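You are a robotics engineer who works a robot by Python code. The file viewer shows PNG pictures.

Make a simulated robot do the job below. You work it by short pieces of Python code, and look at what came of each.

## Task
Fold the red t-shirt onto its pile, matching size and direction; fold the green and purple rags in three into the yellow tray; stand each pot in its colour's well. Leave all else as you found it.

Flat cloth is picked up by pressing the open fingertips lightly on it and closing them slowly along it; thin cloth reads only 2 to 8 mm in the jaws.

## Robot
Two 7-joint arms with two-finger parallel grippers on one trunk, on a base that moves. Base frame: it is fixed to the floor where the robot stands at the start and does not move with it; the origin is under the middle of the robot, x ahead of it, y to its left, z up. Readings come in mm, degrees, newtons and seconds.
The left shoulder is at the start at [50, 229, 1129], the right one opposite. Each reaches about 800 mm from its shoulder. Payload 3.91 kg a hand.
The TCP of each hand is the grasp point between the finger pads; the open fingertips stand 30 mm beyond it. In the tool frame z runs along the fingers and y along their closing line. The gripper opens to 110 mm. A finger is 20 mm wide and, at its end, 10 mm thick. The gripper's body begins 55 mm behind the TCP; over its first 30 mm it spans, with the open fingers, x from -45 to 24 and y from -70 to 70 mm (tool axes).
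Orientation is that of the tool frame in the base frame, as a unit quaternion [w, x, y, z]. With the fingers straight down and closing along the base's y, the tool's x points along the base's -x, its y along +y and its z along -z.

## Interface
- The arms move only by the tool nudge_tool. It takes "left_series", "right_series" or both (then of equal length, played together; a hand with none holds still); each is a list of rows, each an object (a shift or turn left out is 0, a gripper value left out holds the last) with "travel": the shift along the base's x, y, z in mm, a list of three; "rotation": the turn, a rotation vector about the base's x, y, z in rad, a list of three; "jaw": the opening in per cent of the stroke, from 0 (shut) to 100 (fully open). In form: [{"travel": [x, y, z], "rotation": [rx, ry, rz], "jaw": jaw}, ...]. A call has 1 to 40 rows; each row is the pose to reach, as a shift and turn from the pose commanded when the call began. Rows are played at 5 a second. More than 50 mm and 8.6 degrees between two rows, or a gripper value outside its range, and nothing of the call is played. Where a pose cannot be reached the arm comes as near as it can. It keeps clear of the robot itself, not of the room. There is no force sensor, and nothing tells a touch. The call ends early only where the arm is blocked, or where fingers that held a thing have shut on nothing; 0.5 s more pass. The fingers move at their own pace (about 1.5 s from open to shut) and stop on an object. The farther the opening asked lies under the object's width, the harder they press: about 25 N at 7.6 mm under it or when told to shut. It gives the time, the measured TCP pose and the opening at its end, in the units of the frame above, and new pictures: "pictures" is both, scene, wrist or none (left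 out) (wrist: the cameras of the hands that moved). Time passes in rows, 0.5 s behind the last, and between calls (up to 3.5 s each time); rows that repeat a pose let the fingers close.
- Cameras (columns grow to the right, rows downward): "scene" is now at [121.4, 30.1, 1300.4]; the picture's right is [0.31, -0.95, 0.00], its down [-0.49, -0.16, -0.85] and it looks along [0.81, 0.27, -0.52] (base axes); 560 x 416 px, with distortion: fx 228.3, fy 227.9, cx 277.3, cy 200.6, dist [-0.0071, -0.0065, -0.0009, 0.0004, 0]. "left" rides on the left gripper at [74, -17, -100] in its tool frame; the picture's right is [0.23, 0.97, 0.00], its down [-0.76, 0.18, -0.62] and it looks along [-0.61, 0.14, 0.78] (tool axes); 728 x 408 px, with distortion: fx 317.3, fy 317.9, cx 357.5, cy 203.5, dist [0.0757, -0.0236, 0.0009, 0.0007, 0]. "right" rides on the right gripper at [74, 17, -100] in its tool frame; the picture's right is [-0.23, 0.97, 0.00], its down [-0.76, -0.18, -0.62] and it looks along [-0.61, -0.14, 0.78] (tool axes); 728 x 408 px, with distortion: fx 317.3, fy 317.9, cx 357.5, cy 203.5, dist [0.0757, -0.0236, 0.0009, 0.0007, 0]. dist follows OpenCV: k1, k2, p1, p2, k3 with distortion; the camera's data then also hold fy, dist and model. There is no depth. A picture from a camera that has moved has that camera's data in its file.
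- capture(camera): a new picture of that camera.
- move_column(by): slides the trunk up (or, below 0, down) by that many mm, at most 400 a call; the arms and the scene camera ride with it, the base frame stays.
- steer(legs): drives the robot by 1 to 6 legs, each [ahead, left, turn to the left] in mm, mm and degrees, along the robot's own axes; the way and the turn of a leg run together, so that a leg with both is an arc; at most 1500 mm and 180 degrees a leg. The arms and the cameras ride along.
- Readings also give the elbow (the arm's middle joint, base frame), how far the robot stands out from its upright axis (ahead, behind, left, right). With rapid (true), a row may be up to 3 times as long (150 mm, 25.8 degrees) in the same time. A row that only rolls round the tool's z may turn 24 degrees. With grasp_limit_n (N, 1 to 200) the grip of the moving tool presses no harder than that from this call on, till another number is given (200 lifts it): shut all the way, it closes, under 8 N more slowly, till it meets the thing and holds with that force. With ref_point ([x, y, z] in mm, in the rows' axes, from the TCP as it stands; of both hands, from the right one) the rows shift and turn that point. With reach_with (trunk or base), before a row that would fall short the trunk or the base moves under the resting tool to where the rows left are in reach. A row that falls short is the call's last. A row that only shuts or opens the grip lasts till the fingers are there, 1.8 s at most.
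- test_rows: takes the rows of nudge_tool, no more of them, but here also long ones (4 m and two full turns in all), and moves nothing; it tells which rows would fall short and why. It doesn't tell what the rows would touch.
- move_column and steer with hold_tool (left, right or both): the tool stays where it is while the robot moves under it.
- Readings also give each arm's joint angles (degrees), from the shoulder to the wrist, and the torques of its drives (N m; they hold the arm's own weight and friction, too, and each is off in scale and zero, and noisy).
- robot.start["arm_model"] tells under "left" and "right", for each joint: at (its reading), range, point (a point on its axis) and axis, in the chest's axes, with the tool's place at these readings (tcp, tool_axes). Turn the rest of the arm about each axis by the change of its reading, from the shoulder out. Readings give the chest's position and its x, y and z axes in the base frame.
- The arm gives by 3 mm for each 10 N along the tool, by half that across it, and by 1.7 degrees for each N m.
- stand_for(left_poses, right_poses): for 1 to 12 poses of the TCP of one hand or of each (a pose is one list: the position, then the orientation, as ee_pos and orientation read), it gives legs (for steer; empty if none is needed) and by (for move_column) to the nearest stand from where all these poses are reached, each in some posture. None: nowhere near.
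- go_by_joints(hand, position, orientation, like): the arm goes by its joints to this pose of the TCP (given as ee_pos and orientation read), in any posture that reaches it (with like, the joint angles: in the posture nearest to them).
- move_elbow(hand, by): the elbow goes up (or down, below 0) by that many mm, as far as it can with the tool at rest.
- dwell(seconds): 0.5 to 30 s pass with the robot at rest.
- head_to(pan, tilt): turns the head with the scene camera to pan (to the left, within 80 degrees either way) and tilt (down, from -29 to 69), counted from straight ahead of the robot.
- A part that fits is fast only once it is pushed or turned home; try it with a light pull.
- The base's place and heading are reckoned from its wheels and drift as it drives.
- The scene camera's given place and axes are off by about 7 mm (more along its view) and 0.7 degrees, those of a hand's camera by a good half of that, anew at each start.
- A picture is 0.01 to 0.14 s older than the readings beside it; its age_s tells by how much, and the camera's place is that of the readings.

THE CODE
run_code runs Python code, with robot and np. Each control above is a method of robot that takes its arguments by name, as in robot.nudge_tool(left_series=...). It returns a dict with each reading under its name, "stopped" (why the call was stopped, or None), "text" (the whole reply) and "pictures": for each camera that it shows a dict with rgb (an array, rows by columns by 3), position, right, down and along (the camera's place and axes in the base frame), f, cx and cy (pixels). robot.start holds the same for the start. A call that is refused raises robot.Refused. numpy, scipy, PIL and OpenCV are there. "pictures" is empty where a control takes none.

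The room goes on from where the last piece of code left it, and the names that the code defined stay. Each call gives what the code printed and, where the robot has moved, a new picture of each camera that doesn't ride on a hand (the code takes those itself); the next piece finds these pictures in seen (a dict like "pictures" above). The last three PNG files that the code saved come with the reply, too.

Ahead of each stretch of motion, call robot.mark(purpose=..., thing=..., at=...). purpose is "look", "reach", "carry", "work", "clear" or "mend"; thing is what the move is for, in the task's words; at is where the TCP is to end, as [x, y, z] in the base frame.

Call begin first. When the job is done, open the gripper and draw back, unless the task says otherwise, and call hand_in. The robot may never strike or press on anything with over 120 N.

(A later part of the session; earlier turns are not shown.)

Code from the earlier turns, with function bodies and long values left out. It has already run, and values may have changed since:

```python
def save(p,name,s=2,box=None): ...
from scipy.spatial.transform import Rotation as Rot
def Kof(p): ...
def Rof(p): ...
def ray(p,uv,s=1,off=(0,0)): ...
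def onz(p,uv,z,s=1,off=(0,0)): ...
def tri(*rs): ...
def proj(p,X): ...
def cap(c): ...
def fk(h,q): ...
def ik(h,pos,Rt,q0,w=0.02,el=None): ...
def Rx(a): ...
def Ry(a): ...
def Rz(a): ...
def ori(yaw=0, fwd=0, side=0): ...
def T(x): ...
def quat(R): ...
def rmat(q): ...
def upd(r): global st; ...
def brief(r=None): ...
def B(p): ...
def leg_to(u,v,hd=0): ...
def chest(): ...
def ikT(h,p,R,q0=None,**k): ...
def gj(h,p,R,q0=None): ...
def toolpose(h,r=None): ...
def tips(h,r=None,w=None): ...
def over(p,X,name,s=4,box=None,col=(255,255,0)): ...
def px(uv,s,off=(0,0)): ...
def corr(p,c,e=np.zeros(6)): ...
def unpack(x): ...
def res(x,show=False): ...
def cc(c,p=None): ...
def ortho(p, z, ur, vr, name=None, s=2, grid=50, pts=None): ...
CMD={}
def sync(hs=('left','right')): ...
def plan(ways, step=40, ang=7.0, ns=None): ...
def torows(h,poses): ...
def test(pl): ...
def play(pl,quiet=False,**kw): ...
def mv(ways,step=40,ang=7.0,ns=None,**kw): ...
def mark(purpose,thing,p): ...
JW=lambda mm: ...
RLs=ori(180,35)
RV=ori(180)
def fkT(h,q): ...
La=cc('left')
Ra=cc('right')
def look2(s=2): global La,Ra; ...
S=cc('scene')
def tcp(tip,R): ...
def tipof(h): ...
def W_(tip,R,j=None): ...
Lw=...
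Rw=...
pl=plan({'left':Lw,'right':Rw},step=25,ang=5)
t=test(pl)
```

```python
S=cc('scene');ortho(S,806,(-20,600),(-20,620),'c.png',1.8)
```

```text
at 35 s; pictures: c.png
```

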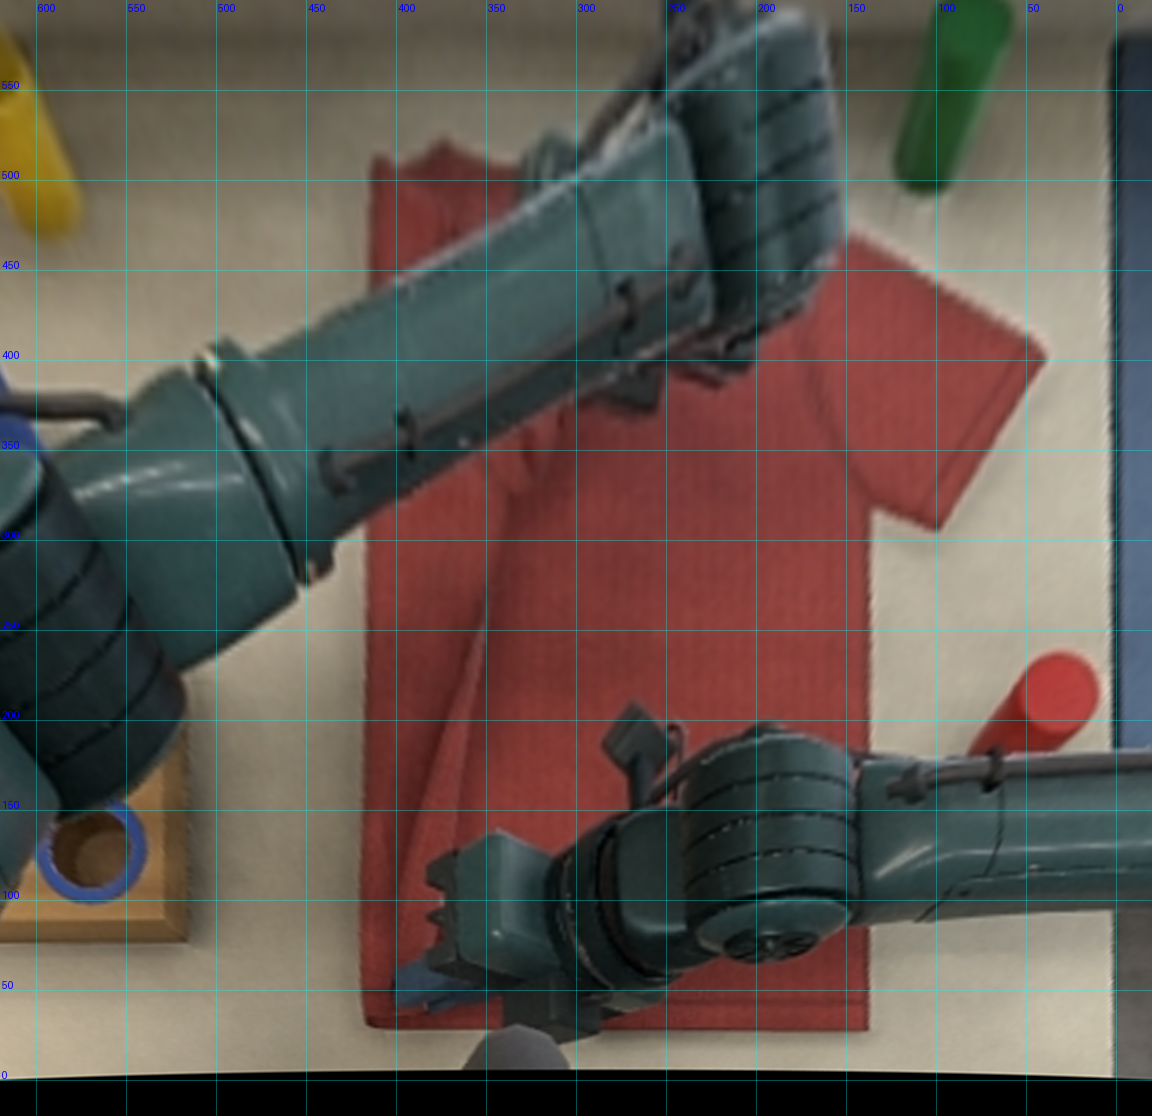

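```python
Rl=CMD['left'][1];Rr=CMD['right'][1]
mv({'left':[W_([403,294,821],Rl)],'right':[W_([46,376,818],Rr)]},quiet=True)
mark("clear","red t-shirt's left side",[390,260,890])
mv({'left':[W_([403,292,824],Rl,JW(24)),W_([403,290,827],Rl,JW(30)),W_([396,275,850],Rl,JW(34)),W_([370,275,885],ori(180,35,10),JW(40))],
    'right':[W_([46,374,823],Rr,JW(22)),W_([46,368,827],Rr,JW(28)),W_([46,335,845],Rr,JW(32)),W_([55,270,880],ori(180,5,30),JW(40))]},ns=[2,1,2,2])
look2();S=cc('scene');ortho(S,806,(-20,600),(-20,620),'c.png',1.8)
```

```text
t 38.1 stopped None base [203.6, 93.6, 9.9] chest [205.0, 92.4, 1128.9] out [610.0, 300.0, 300.0, 520.0]
  left T [352.1 271.4 909.4] w 40.3 q [  67.    -4.   -69.3   69.1   24.3  -93.1 -121.4] el [ 106.1  507.2 1014.9] tq [20.4 -3.   5.3  2.2 -0.7  0.1  0.1]
  right T [ 51.9 255.  905.7] w 40.5 q [ 73.7  51.3 -89.  142.3  68.4 -61.1 -86.2] el [  19.5 -139.2 1071.1] tq [ 9.9  0.6  4.1  1.6 -0.1  0.6 -0.1]
  err {'left': array([-0.7,  0.6,  0.2]), 'right': array([-0.4, -0. , -0.2])}
at 38 s; pictures: scene, a.png, b.png, c.png
```

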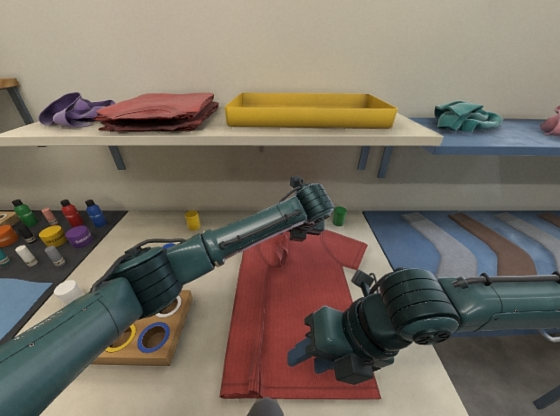

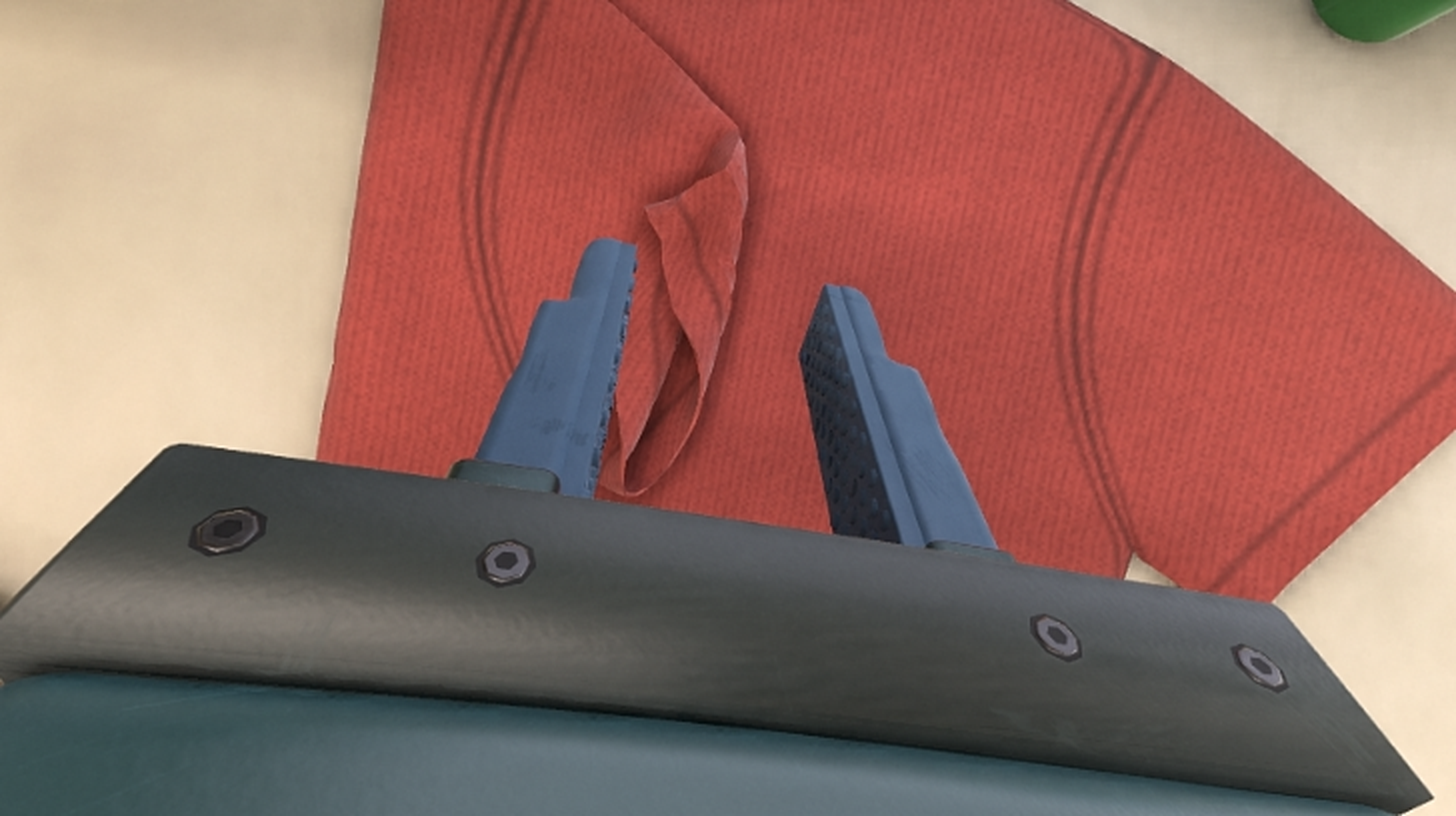

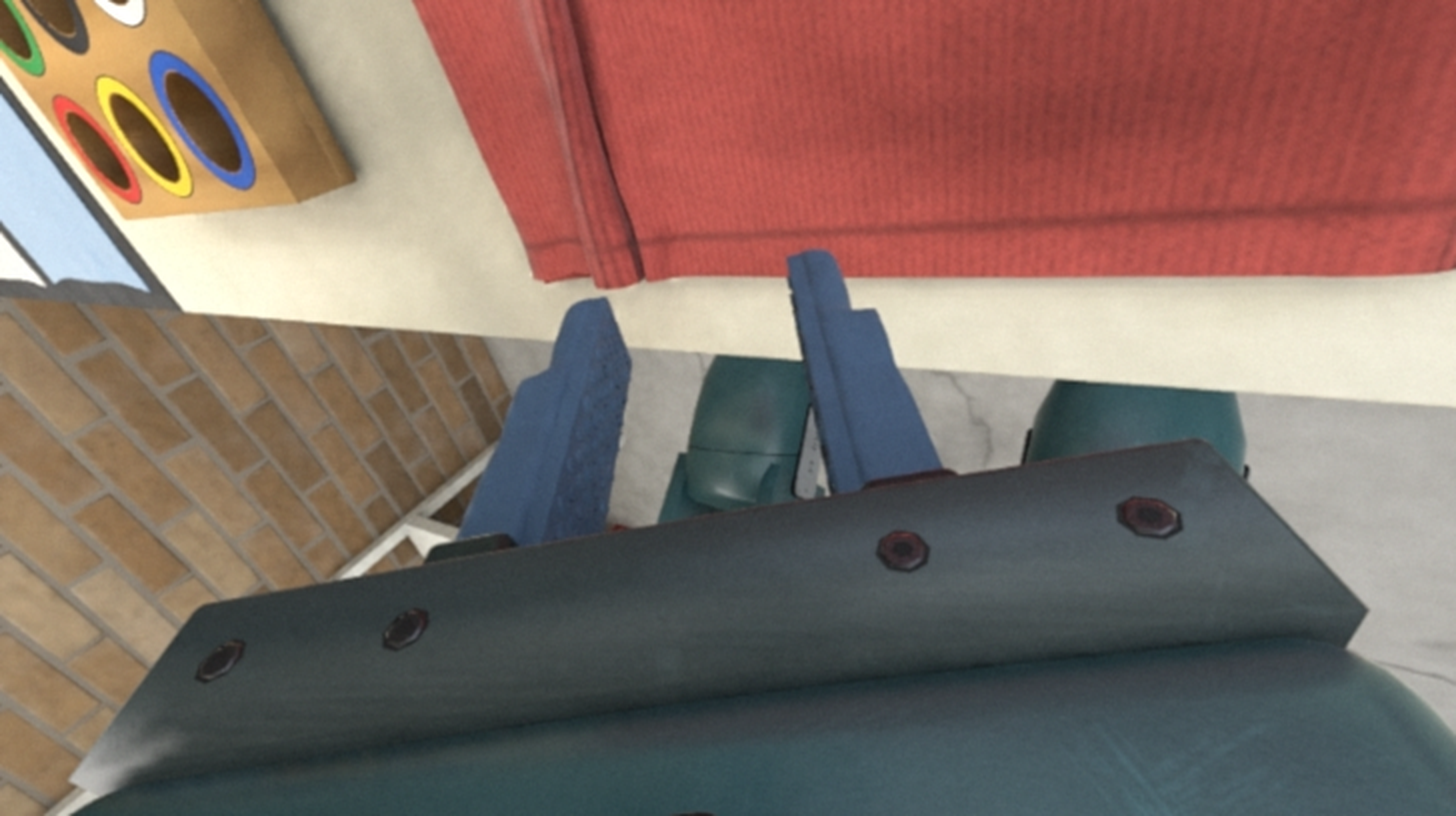

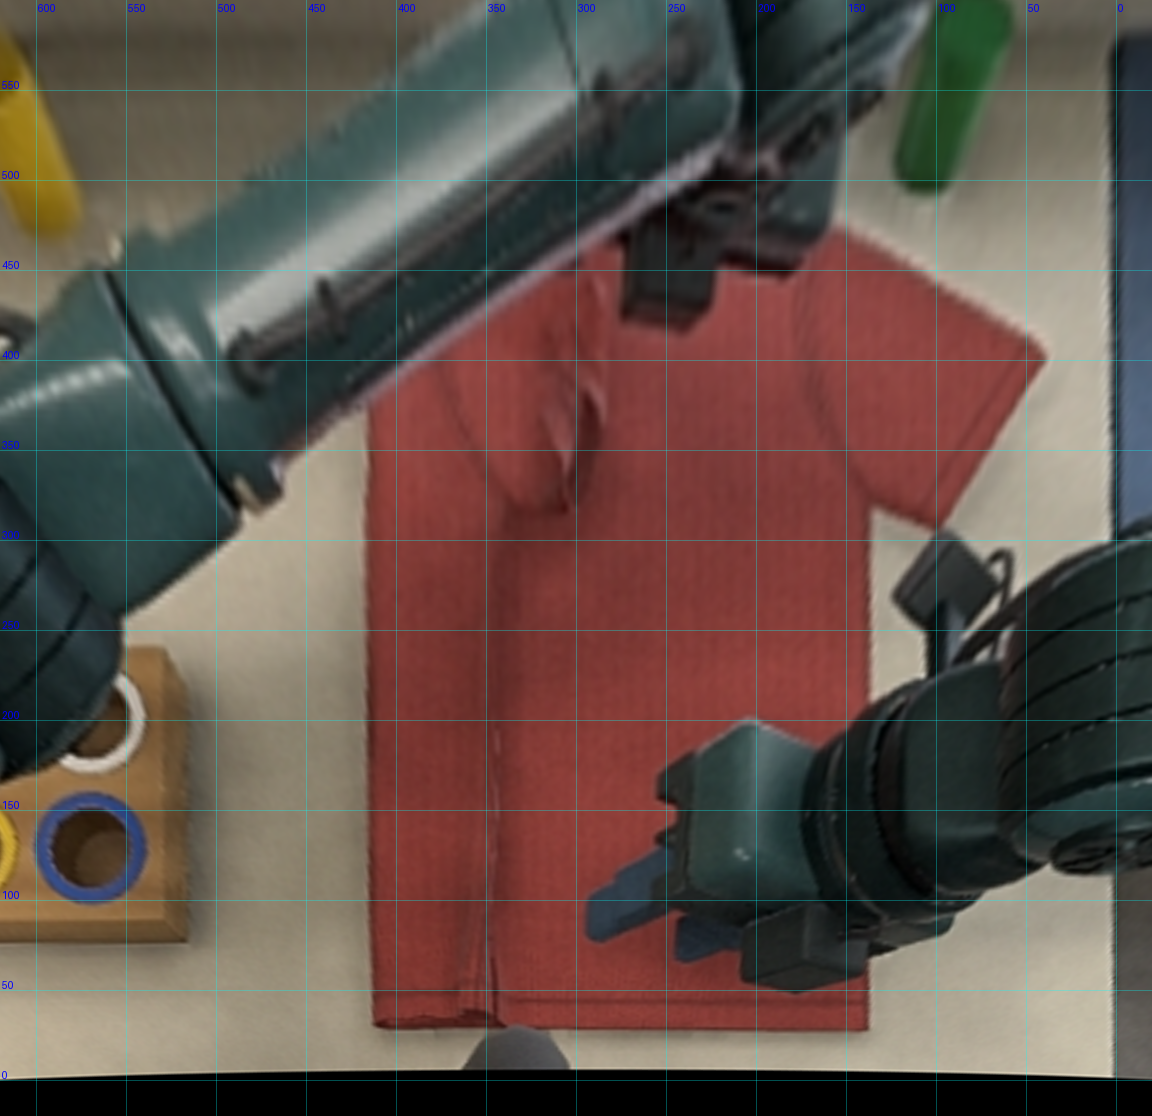

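```python
ortho(La,815,(300,500),(150,450),'a.png',4);save(S,'b.png',10,(230,220,320,290))
X,e=tri(ray(La,(647,207),2),ray(S,onz(S,(0,0),800)[:2]*0+proj(S,B([408,320,806]))[0]));print(T(X),e)
X,e=tri(ray(La,(630,494),2),ray(S,proj(S,B([316,308,806]))[0]));print(T(X),e)
```

```text
[407.3 316.3 805. ] [3.9, 3.9]
[308.3 303.6 813.6] [4.6, 4.6]
at 38 s; pictures: a.png, b.png
```

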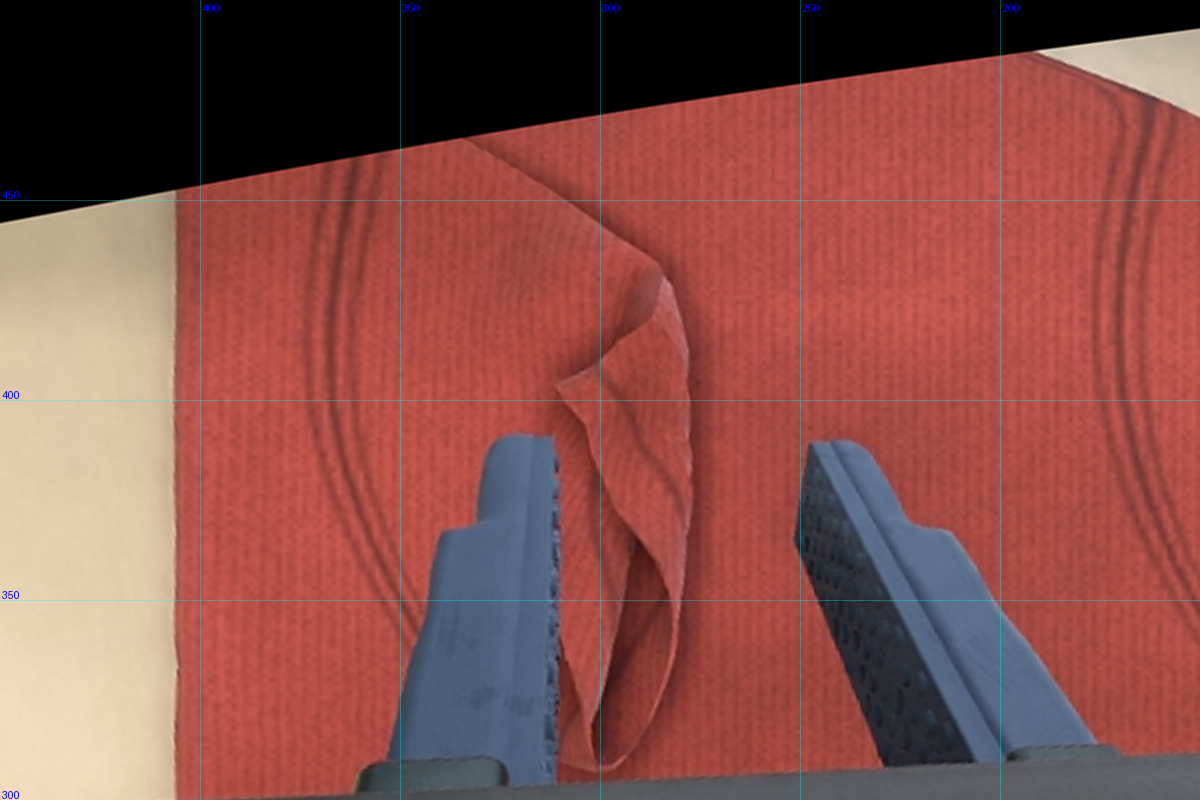

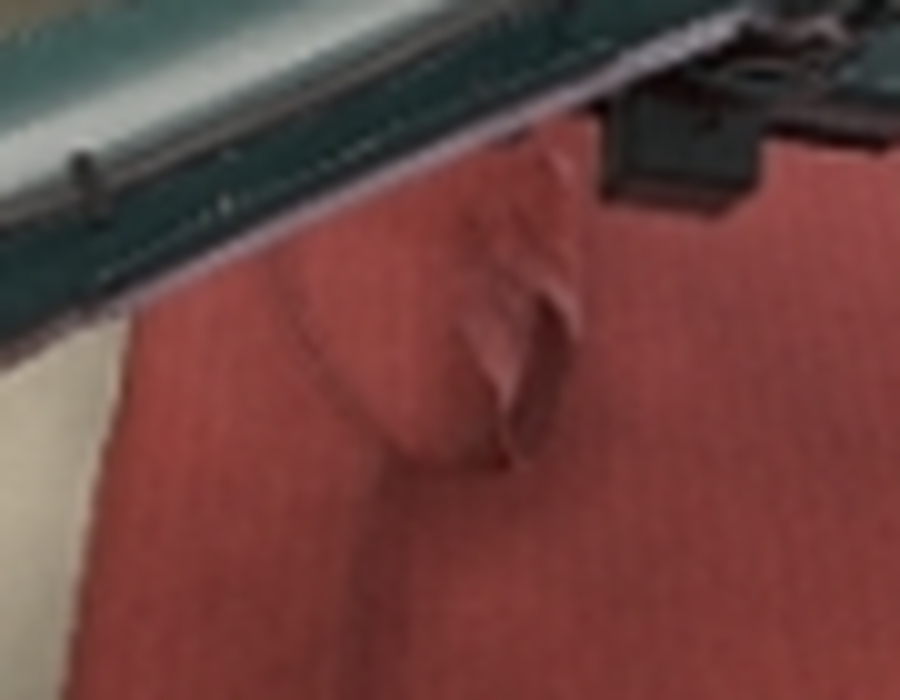

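```python
mark("work","smooth the red t-shirt's cuff",[386,245,842])
mv({'left':[([378,345,870],RLs,JW(30)),([386,350,843],RLs,None),([386,330,841.5],RLs,None),([386,245,841.5],RLs,None),([370,225,885],RLs,JW(44))]},step=30)
La=cc('left');save(La,'a.png',2)
```

```text
t 40.6 stopped None base [203.6, 93.6, 9.9] chest [205.1, 92.4, 1128.9] out [630.0, 300.0, 300.0, 520.0]
  left T [368.9 225.  885.3] w 43.6 q [  65.2   -9.8  -66.7   58.3   23.9  -80.6 -118.9] el [  97.5  476.4 1009. ] tq [20.2 -2.7  5.1  2.6 -0.4  0.2 -0. ]
  right T [ 52.  255.2 905.5] w 40.5 q [ 73.7  51.2 -89.  142.3  68.4 -61.1 -86.2] el [  19.8 -139.5 1070. ] tq [ 9.6  1.4  4.3  1.9 -0.1  0.5 -0.1]
  err {'left': array([-1.1, -0. ,  0.3])}
at 41 s; pictures: scene, a.png
```

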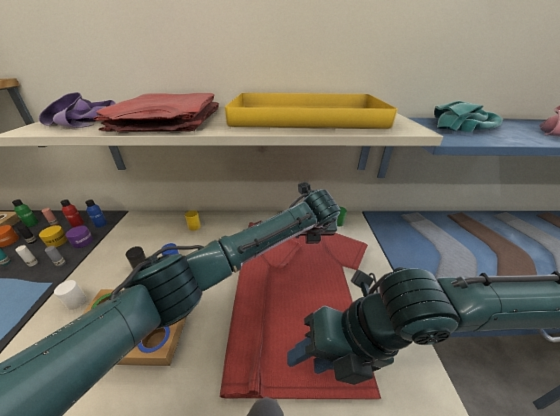

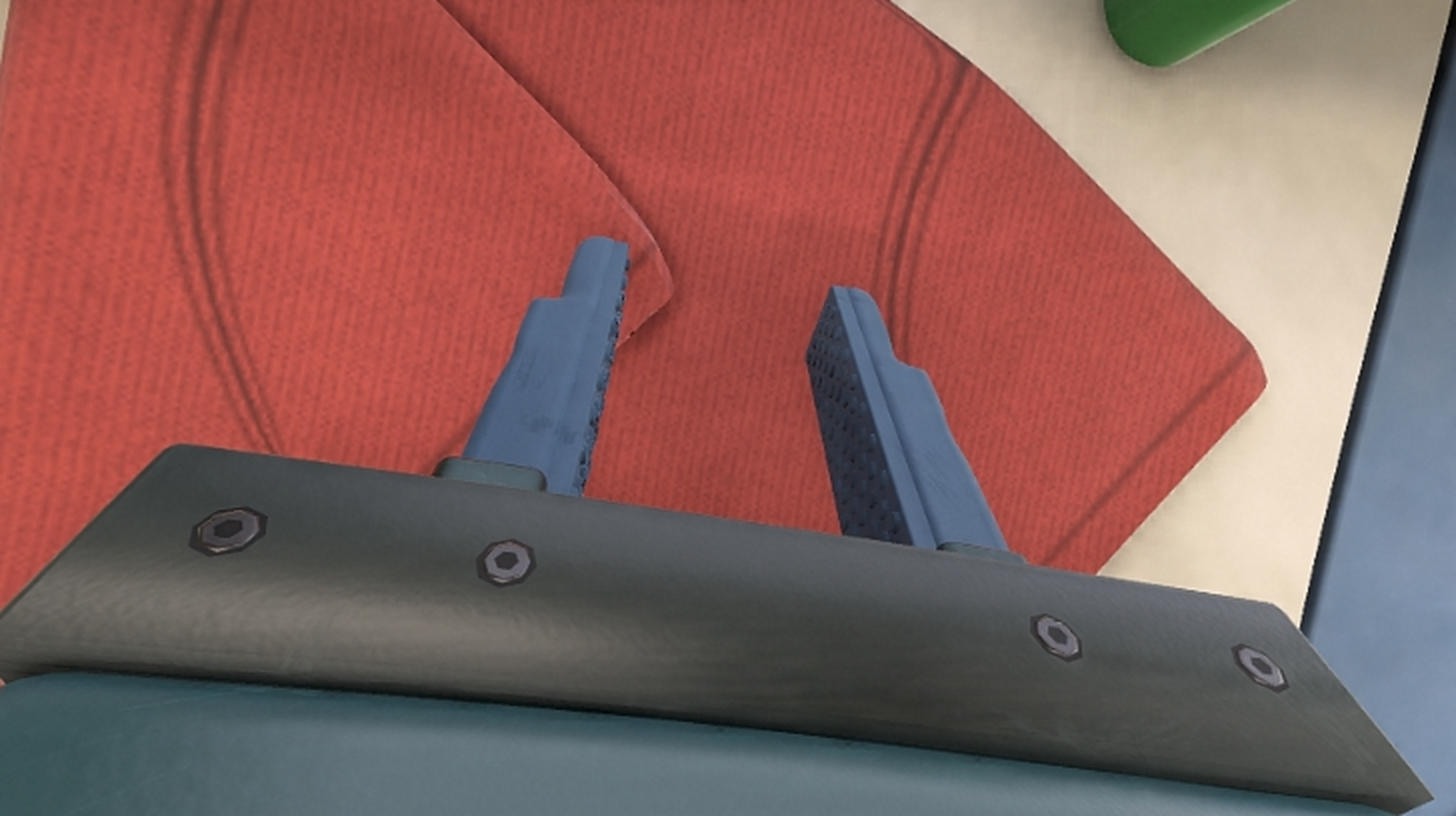

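```python
mark("reach","red t-shirt, right sleeve and hem corner",[386,74,870])
pl=plan({'left':[([260,330,900],ori(180,28),None),([100,300,895],ori(180,6),None),([47,172,868],RV,JW(44))],
         'right':[([95,110,925],ori(180,15,12),JW(44)),([250,60,925],ori(180,30),None),([384,72,868],RLs,JW(44))]})
t=test(pl)
if 'every row' in t['text']:
    play(pl);look2()
    ortho(Ra,803,(300,520),(-20,300),'b.png',3);ortho(La,803,(-30,190),(50,350),'a.png',3)
    S=cc('scene');ortho(S,806,(-20,600),(-20,620),'c.png',1.6)
```

```text
13 rows: right hand would fall short: row 1, 2, 3 (row 1: joint 4 at its end (1 is at the shoulder); short by 18.0 mm and 2.0 degrees; another posture of the arm reaches the last pose; with reach_with the robot looks for a place from which the rows are in reach)
at 41 s; pictures: scene
```

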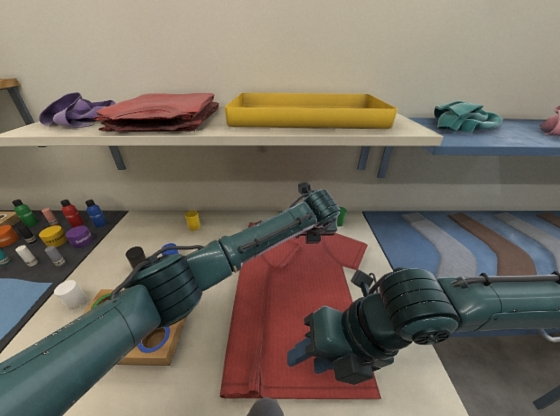

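```python
pl=plan({'left':[([260,340,900],ori(180,28),None),([100,300,895],ori(180,6),None),([47,172,868],RV,JW(44))],
         'right':[([140,130,915],ori(180,10,10),JW(44)),([270,70,915],ori(180,28),None),([384,72,868],RLs,JW(44))]})
t=test(pl)
if 'every row' in t['text']:
    play(pl);look2()
    ortho(Ra,803,(300,520),(-20,300),'b.png',3);ortho(La,803,(-30,190),(50,350),'a.png',3)
    S=cc('scene');ortho(S,806,(-20,600),(-20,620),'c.png',1.6)
```

```text
14 rows: every row is in reach
t 44.0 stopped None base [203.5, 93.6, 9.9] chest [205.0, 92.6, 1129.8] out [640.0, 300.0, 300.0, 500.0]
  left T [ 45.6 172.  867.4] w 43.6 q [ 71.5 -11.6 -89.4  94.3  72.  -95.6 -74.6] el [ 104.   466.3 1035. ] tq [13.4 -2.3  7.4  1.5 -0.1  0.   0. ]
  right T [383.5  72.4 867.9] w 43.6 q [  78.4   45.   -92.3   87.7   53.3  -55.9 -125.1] el [  47.4 -115.  1082.2] tq [15.   1.7  5.8  1.1 -0.6  0.4 -0.1]
  err {'left': array([-1.4,  0. , -0.6]), 'right': array([-0.5,  0.4, -0.1])}
at 44 s; pictures: scene, b.png, a.png, c.png
```

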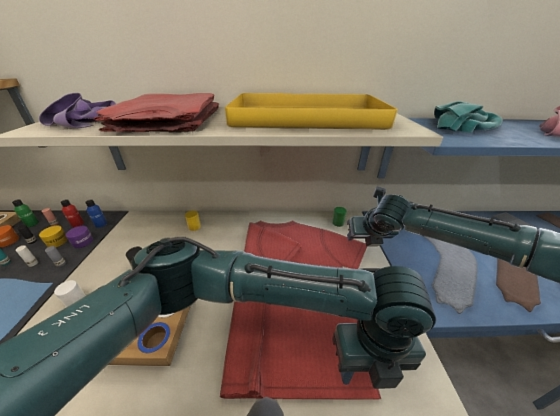

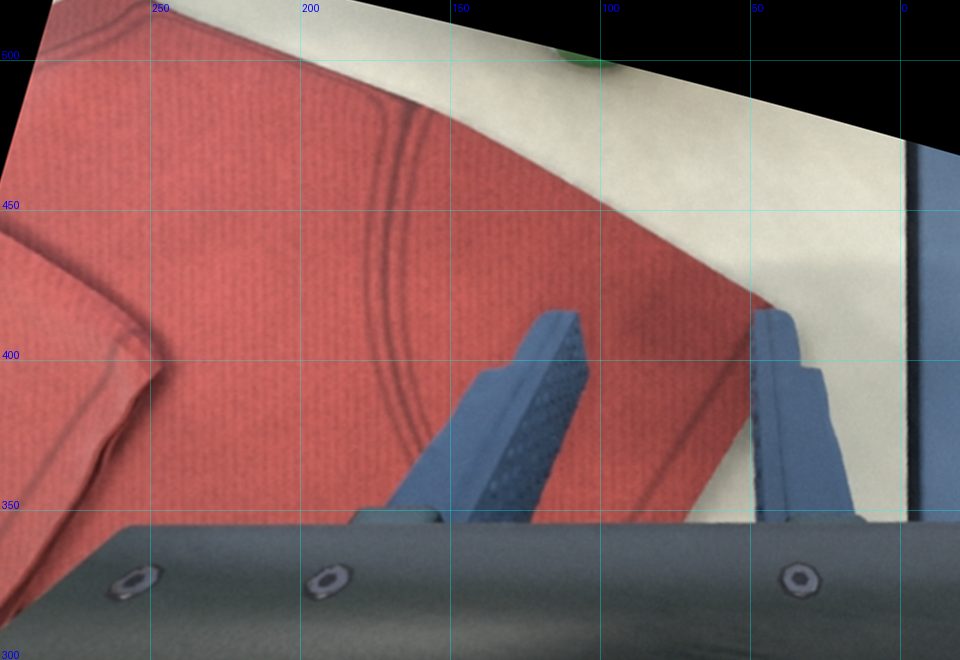

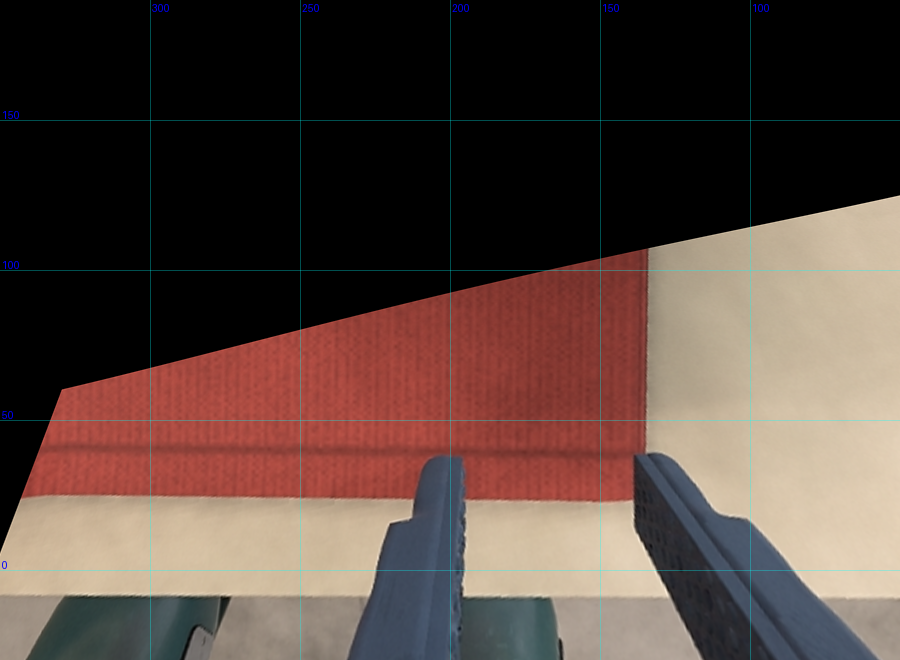

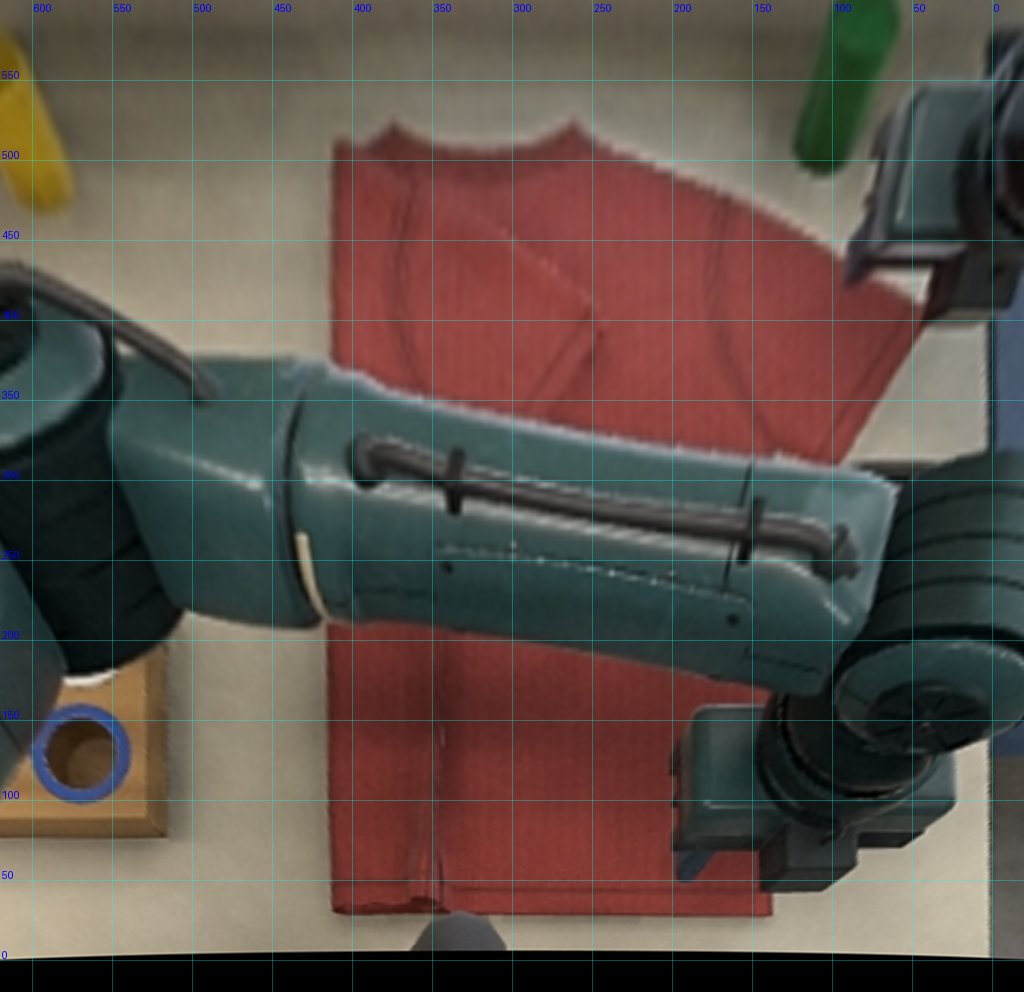

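```python
mv({'left':[([39,162,843],None,JW(37)),([39,161,831],None,JW(37))],'right':[([385,71,843],None,JW(37)),([385,70,831],None,JW(37))]},ns=[2,2])
```

```text
t 45.1 stopped None base [203.5, 93.6, 9.9] chest [203.5, 92.5, 1130.1] out [640.0, 300.0, 300.0, 490.0]
  left T [ 37.8 161.9 833.5] w 36.5 q [ 68.2 -13.3 -93.3  90.9  68.7 -92.2 -75.1] el [  94.9  456.6 1019. ] tq [12.8 -3.   5.3  0.8 -0.1  0.  -0. ]
  right T [384.6  71.1 836.5] w 36.5 q [  74.9   43.7  -93.    84.8   50.2  -52.1 -123.8] el [  48.2 -110.  1067.1] tq [10.2  0.9  3.2  0.8  0.1  0.2 -0.1]
  err {'left': array([-1.2,  0.9,  2.5]), 'right': array([-0.4,  1.1,  5.5])}
at 45 s; pictures: scene
```

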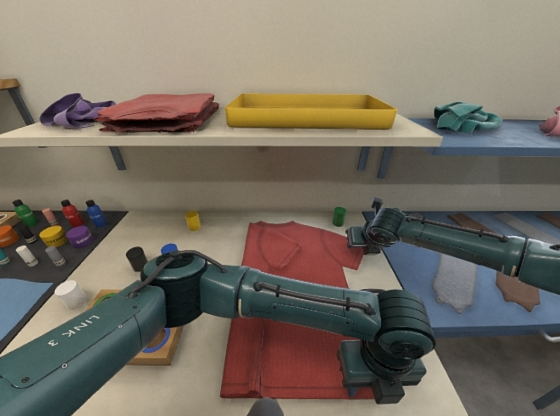

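```python
mark("work","pinch the red t-shirt's right side",[385,86,834])
def lin(ways,n):
    # straight rows, n per leg
    out={}
    for h,w in ways.items():
        cur=list(CMD[h]);rows=[]
        for (p,R,j),k in zip(w,n):
            nx=[cur[0] if p is None else np.array(p,float),cur[1] if R is None else R,cur[2] if j is None else j]
            for i in range(1,k+1):
                a=i/k;rows.append((cur[0]+a*(nx[0]-cur[0]),Rot.from_rotvec(a*Rot.from_matrix(nx[1]@cur[1].T).as_rotvec()).as_matrix()@cur[1],cur[2]+a*(nx[2]-cur[2])))
            cur=nx
        out[h]=rows
    return out
play(lin({'left':[([39,163,831],None,JW(32)),([39,177,831],None,0),(None,None,0)],'right':[([385,72,834],None,JW(32)),([385,86,834],None,0),(None,None,0)]},[1,6,1]))
look2()
```

```text
t 46.9 stopped None base [203.6, 93.6, 9.9] chest [204.3, 92.3, 1129.6] out [640.0, 300.0, 300.0, 480.0]
  left T [ 37.8 176.5 833.7] w 5.9 q [ 68.3 -10.5 -93.3  94.7  68.5 -92.3 -74.3] el [  99.8  470.9 1018. ] tq [12.3 -1.7  4.8  1.2  0.1 -0.3  0. ]
  right T [385.3  85.8 836.6] w 2.9 q [  75.1   41.9  -92.8   84.7   49.9  -53.6 -122.6] el [  54.6 -103.2 1065.9] tq [13.   0.5  4.   1.2  0.1  0.3 -0.1]
  err {'left': array([-1.2, -0.5,  2.7]), 'right': array([ 0.3, -0.2,  2.6])}
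at 47 s; pictures: scene, a.png, b.png
```

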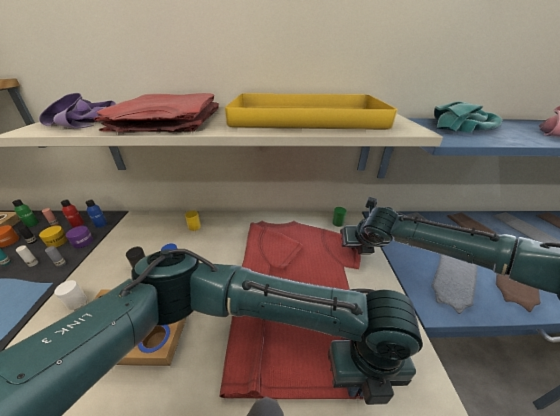

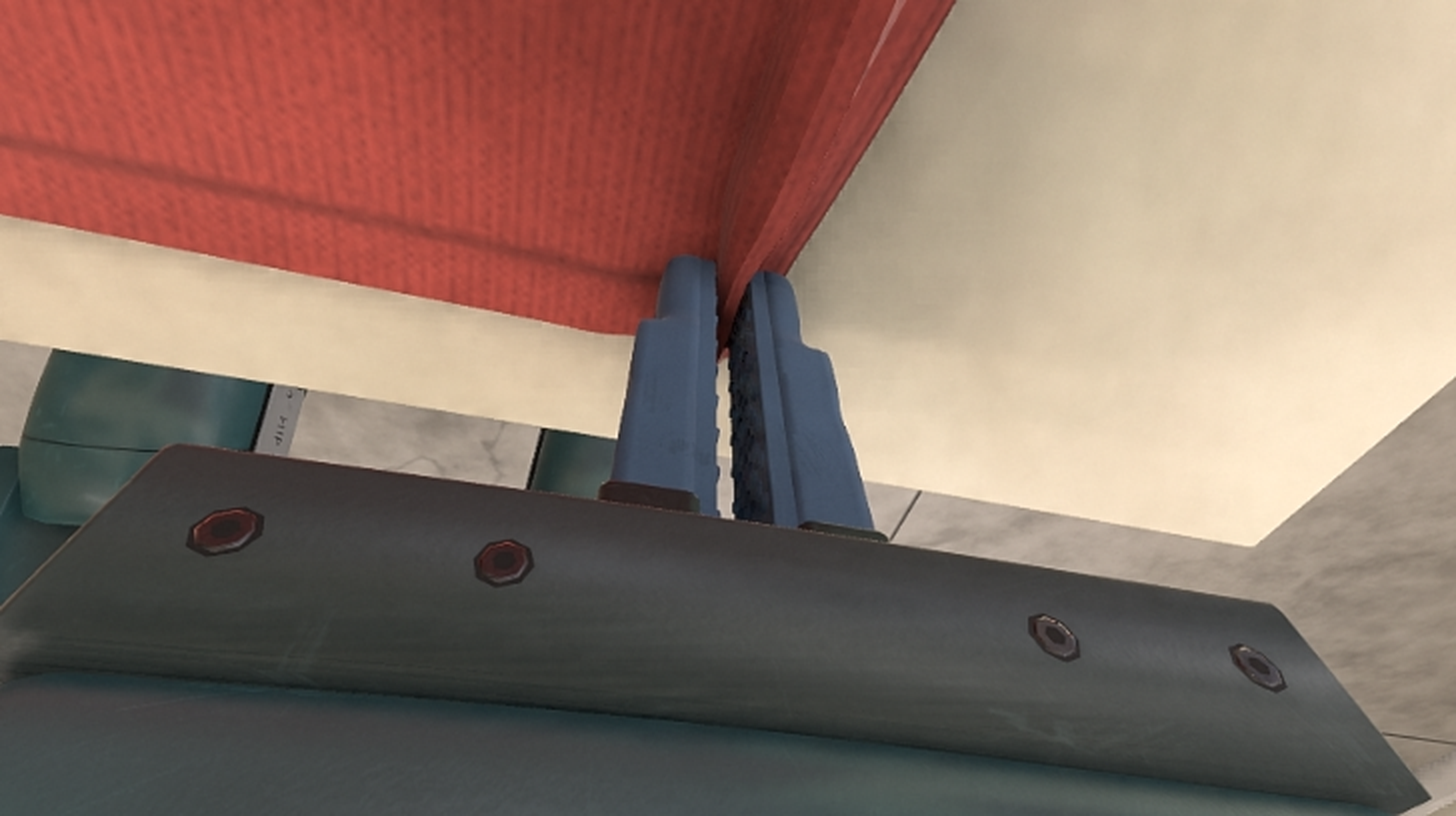

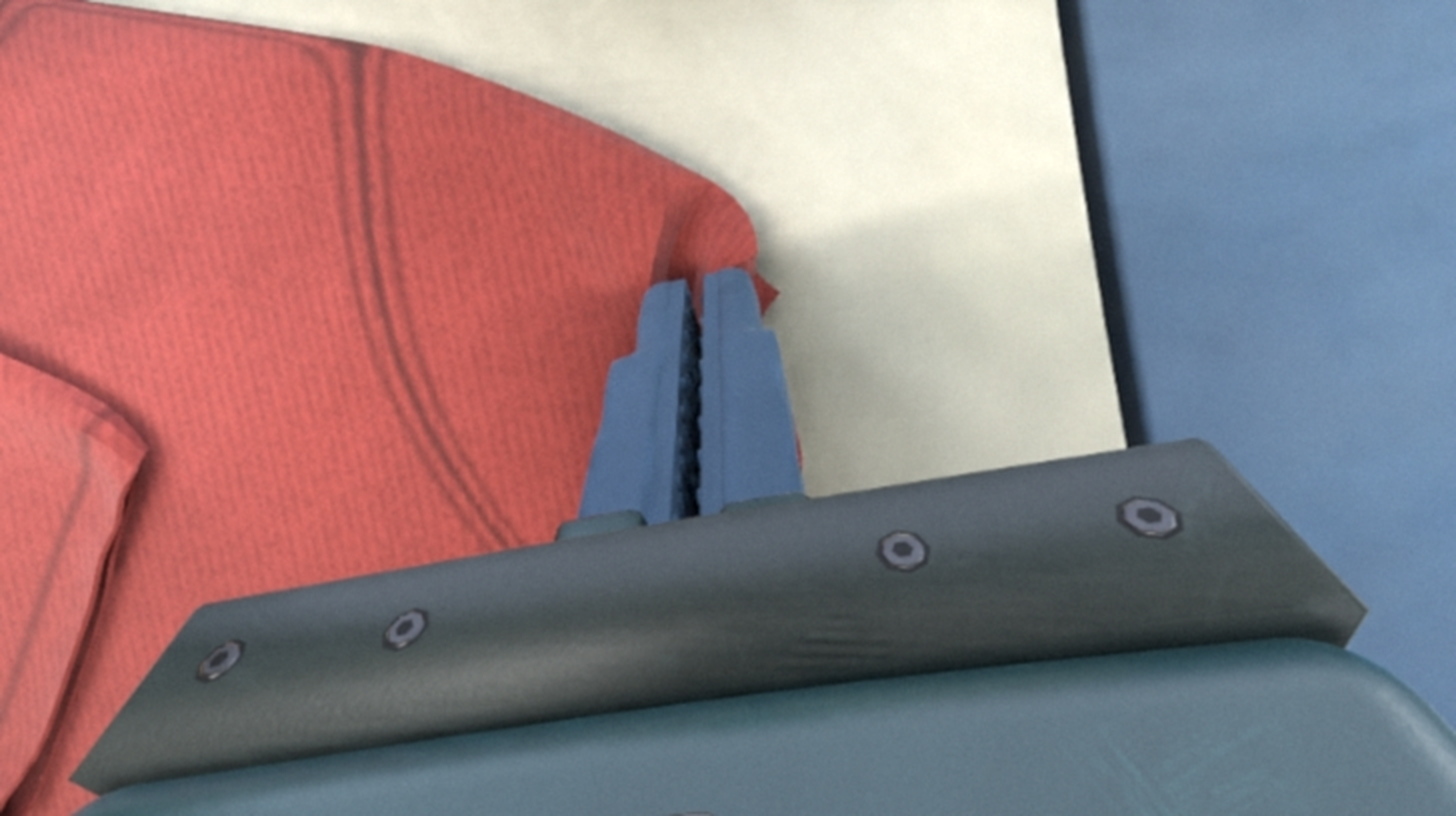

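```python
Rw=[W_([402,110,852],ori(180,35,0)),W_([402,162,892],ori(180,36,-5)),W_([402,217,902],ori(180,38,-10)),W_([402,288,875],ori(180,38,-20)),W_([402,344,829],ori(180,38,-30))]
Lw=[W_([39,185,818],ori(180,0,-5)),W_([39,201,832],ori(180,0,-15)),W_([39,220,837],ori(180,0,-25)),W_([39,243,831],ori(180,0,-36)),W_([39,262,818],ori(180,0,-45))]
pl=plan({'left':Lw,'right':Rw},step=25,ang=5);t=test(pl)
if 'every row' in t['text']:
    mark("work","fold the red t-shirt's right side in",Rw[-1][0]);play(pl);look2();S=cc('scene');ortho(S,806,(-20,600),(-20,620),'c.png',1.6)
```

```text
16 rows: every row is in reach
t 50.6 stopped None base [203.6, 93.5, 9.9] chest [205.1, 92.2, 1127.6] out [640.0, 300.0, 460.0, 300.0]
  left T [ 37.7 284.1 839.6] w 3.8 q [ 51.8  37.1 -87.1 129.8  52.2 -48.7 -88.3] el [ 25.2 718.  968.2] tq [12.1 -0.   5.5  2.9  0.   0.6  0.1]
  right T [383.2 355.2 849.3] w 2.5 q [  77.8  -15.2 -103.9   43.8   41.9  -81.4 -119.5] el [ 106.1  189.5 1060.9] tq [17.1 -1.5  3.4  0.1 -0.8  0.  -0.1]
  err {'left': array([-1.3,  0.9,  0.4]), 'right': array([-0.4, -0.6, -0.2])}
at 51 s; pictures: scene, a.png, b.png, c.png
```

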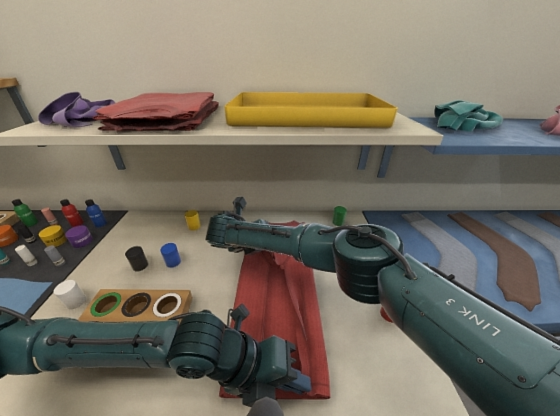

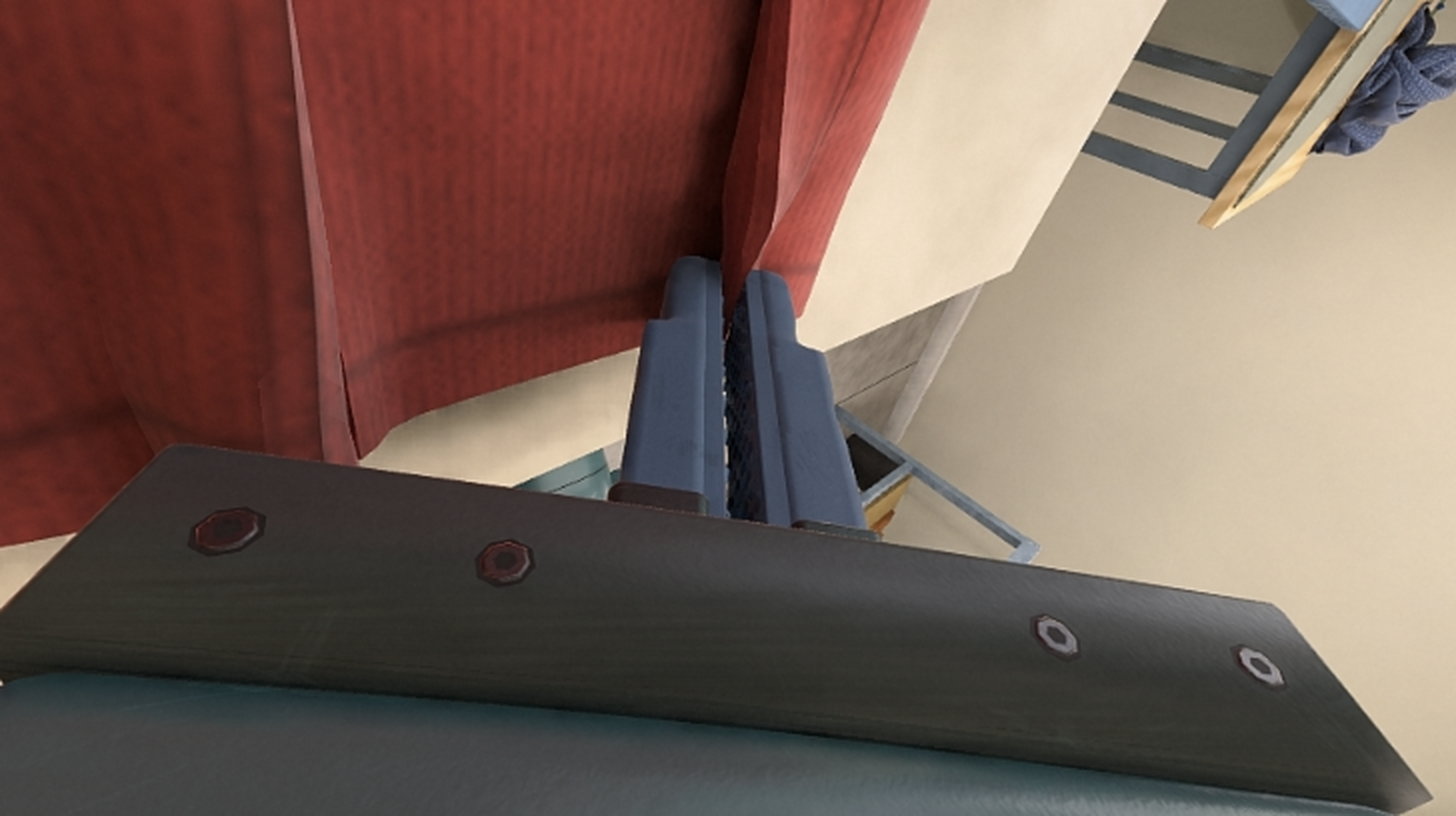

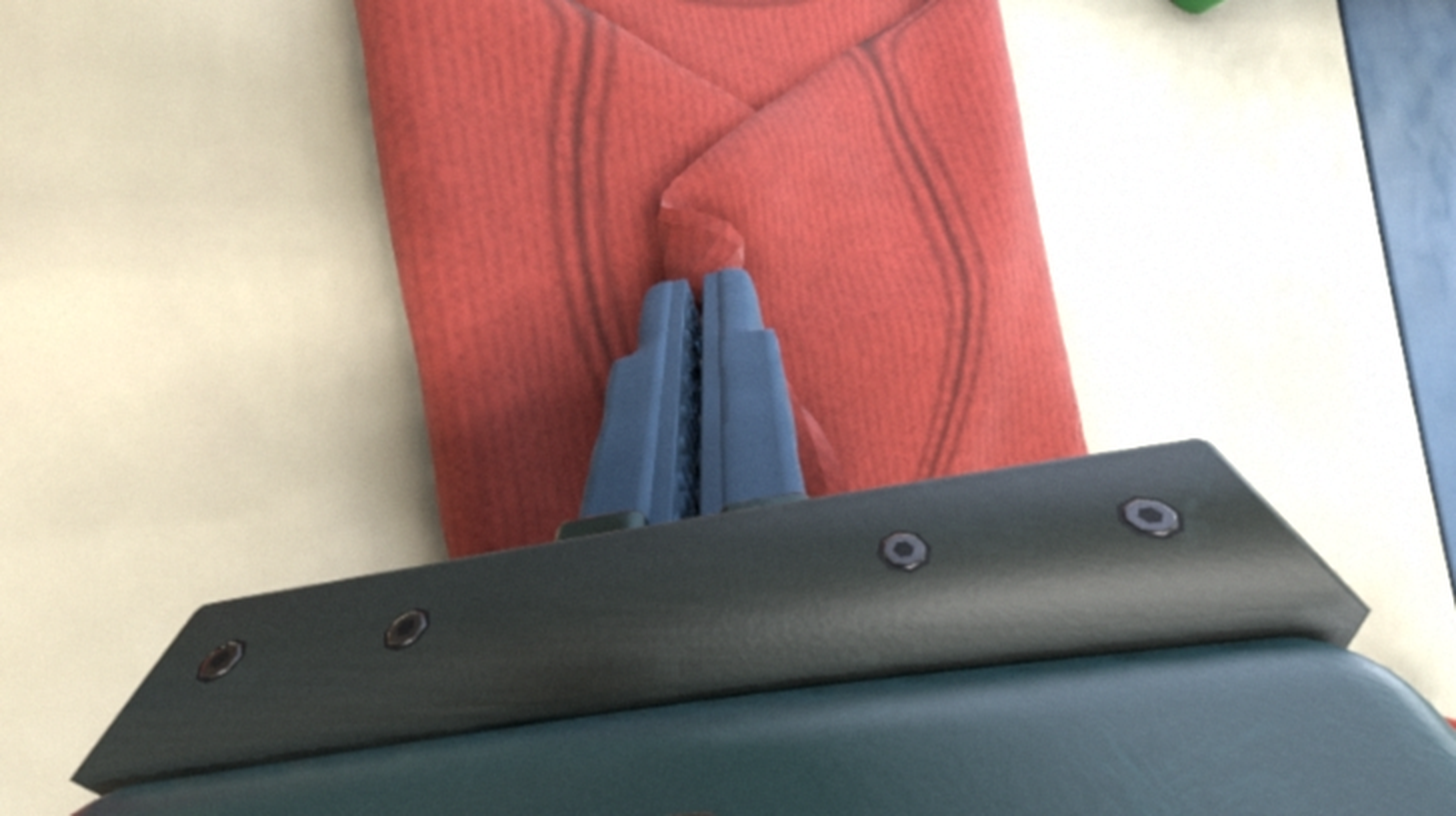

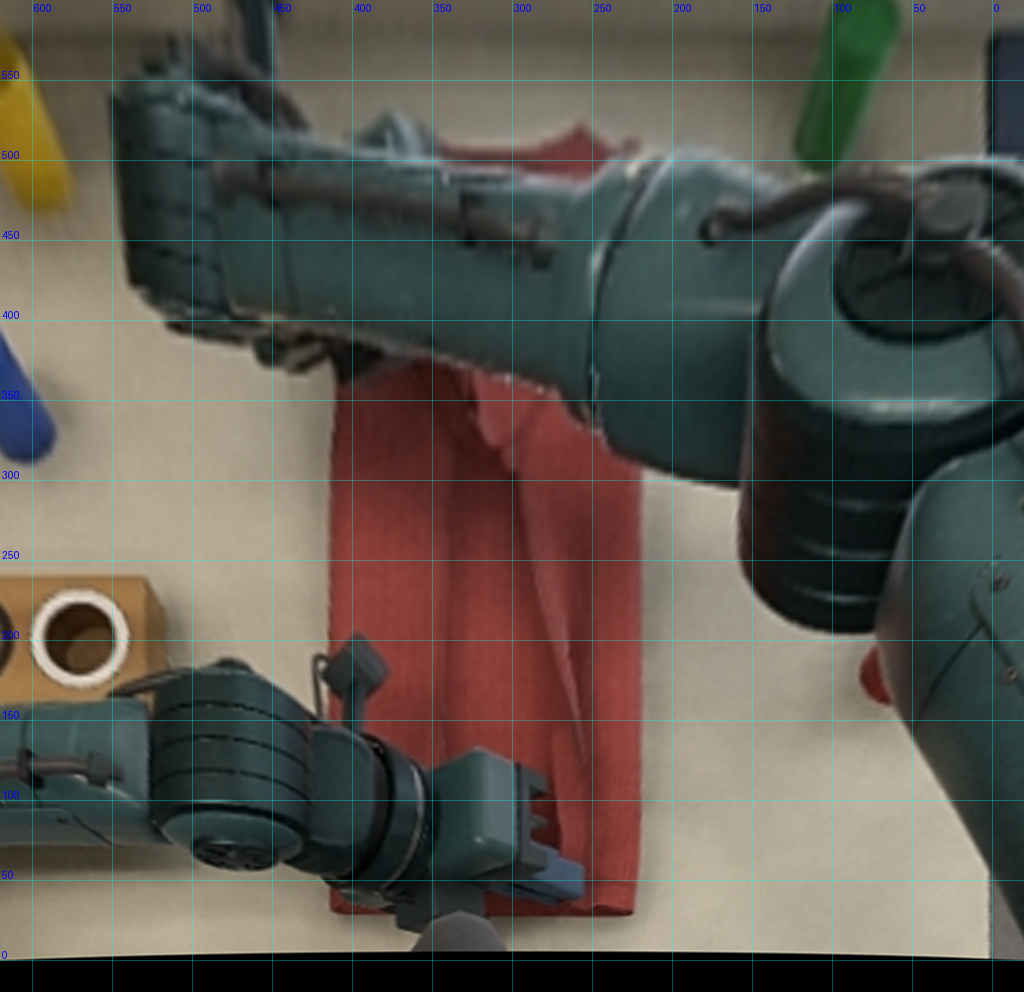

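```python
Rl=CMD['left'][1];Rr=CMD['right'][1]
mark("clear","red t-shirt's right side",[340,400,890])
pl=plan({'left':[W_([39,264,823],Rl,JW(22)),W_([39,270,827],Rl,JW(28)),W_([39,303,845],Rl,JW(32)),W_([45,350,865],ori(180,0,-28),JW(36)),W_([45,380,870],ori(170,0,-15),JW(40))],
    'right':[W_([402,341,831],ori(180,37,-24),JW(30)),W_([402,330,830],ori(180,35,-10),JW(50)),([385,335,848],RLs,JW(52)),([385,400,848],RLs,JW(44)),([350,400,890],RLs,JW(40))]},ns=[2,1,2,3,2])
t=test(pl)
if 'every row' in t['text']:
    play(pl);look2();S=cc('scene');ortho(S,806,(-20,600),(-20,620),'c.png',1.6)
```

```text
13 rows: every row is in reach
t 54.5 stopped None base [203.6, 93.6, 9.9] chest [204.9, 92.2, 1128.9] out [600.0, 300.0, 480.0, 300.0]
  left T [ 42.9 387.6 898.8] w 40.3 q [ 74.   41.2 -86.  138.7  75.1 -79.5 -93. ] el [  58.   736.6 1062. ] tq [13.2  1.   6.1  0.8  0.   0.2  0. ]
  right T [350.3 400.4 889.9] w 40.7 q [  80.2   -3.   -92.1   67.    47.6  -74.7 -103.3] el [ 123.   125.3 1076.1] tq [16.2 -1.4  5.1  0.8 -0.6  0.2 -0.1]
  err {'left': array([-2.1, -0.2, -0.2]), 'right': array([ 0.3,  0.4, -0.1])}
at 55 s; pictures: scene, a.png, b.png, c.png
```

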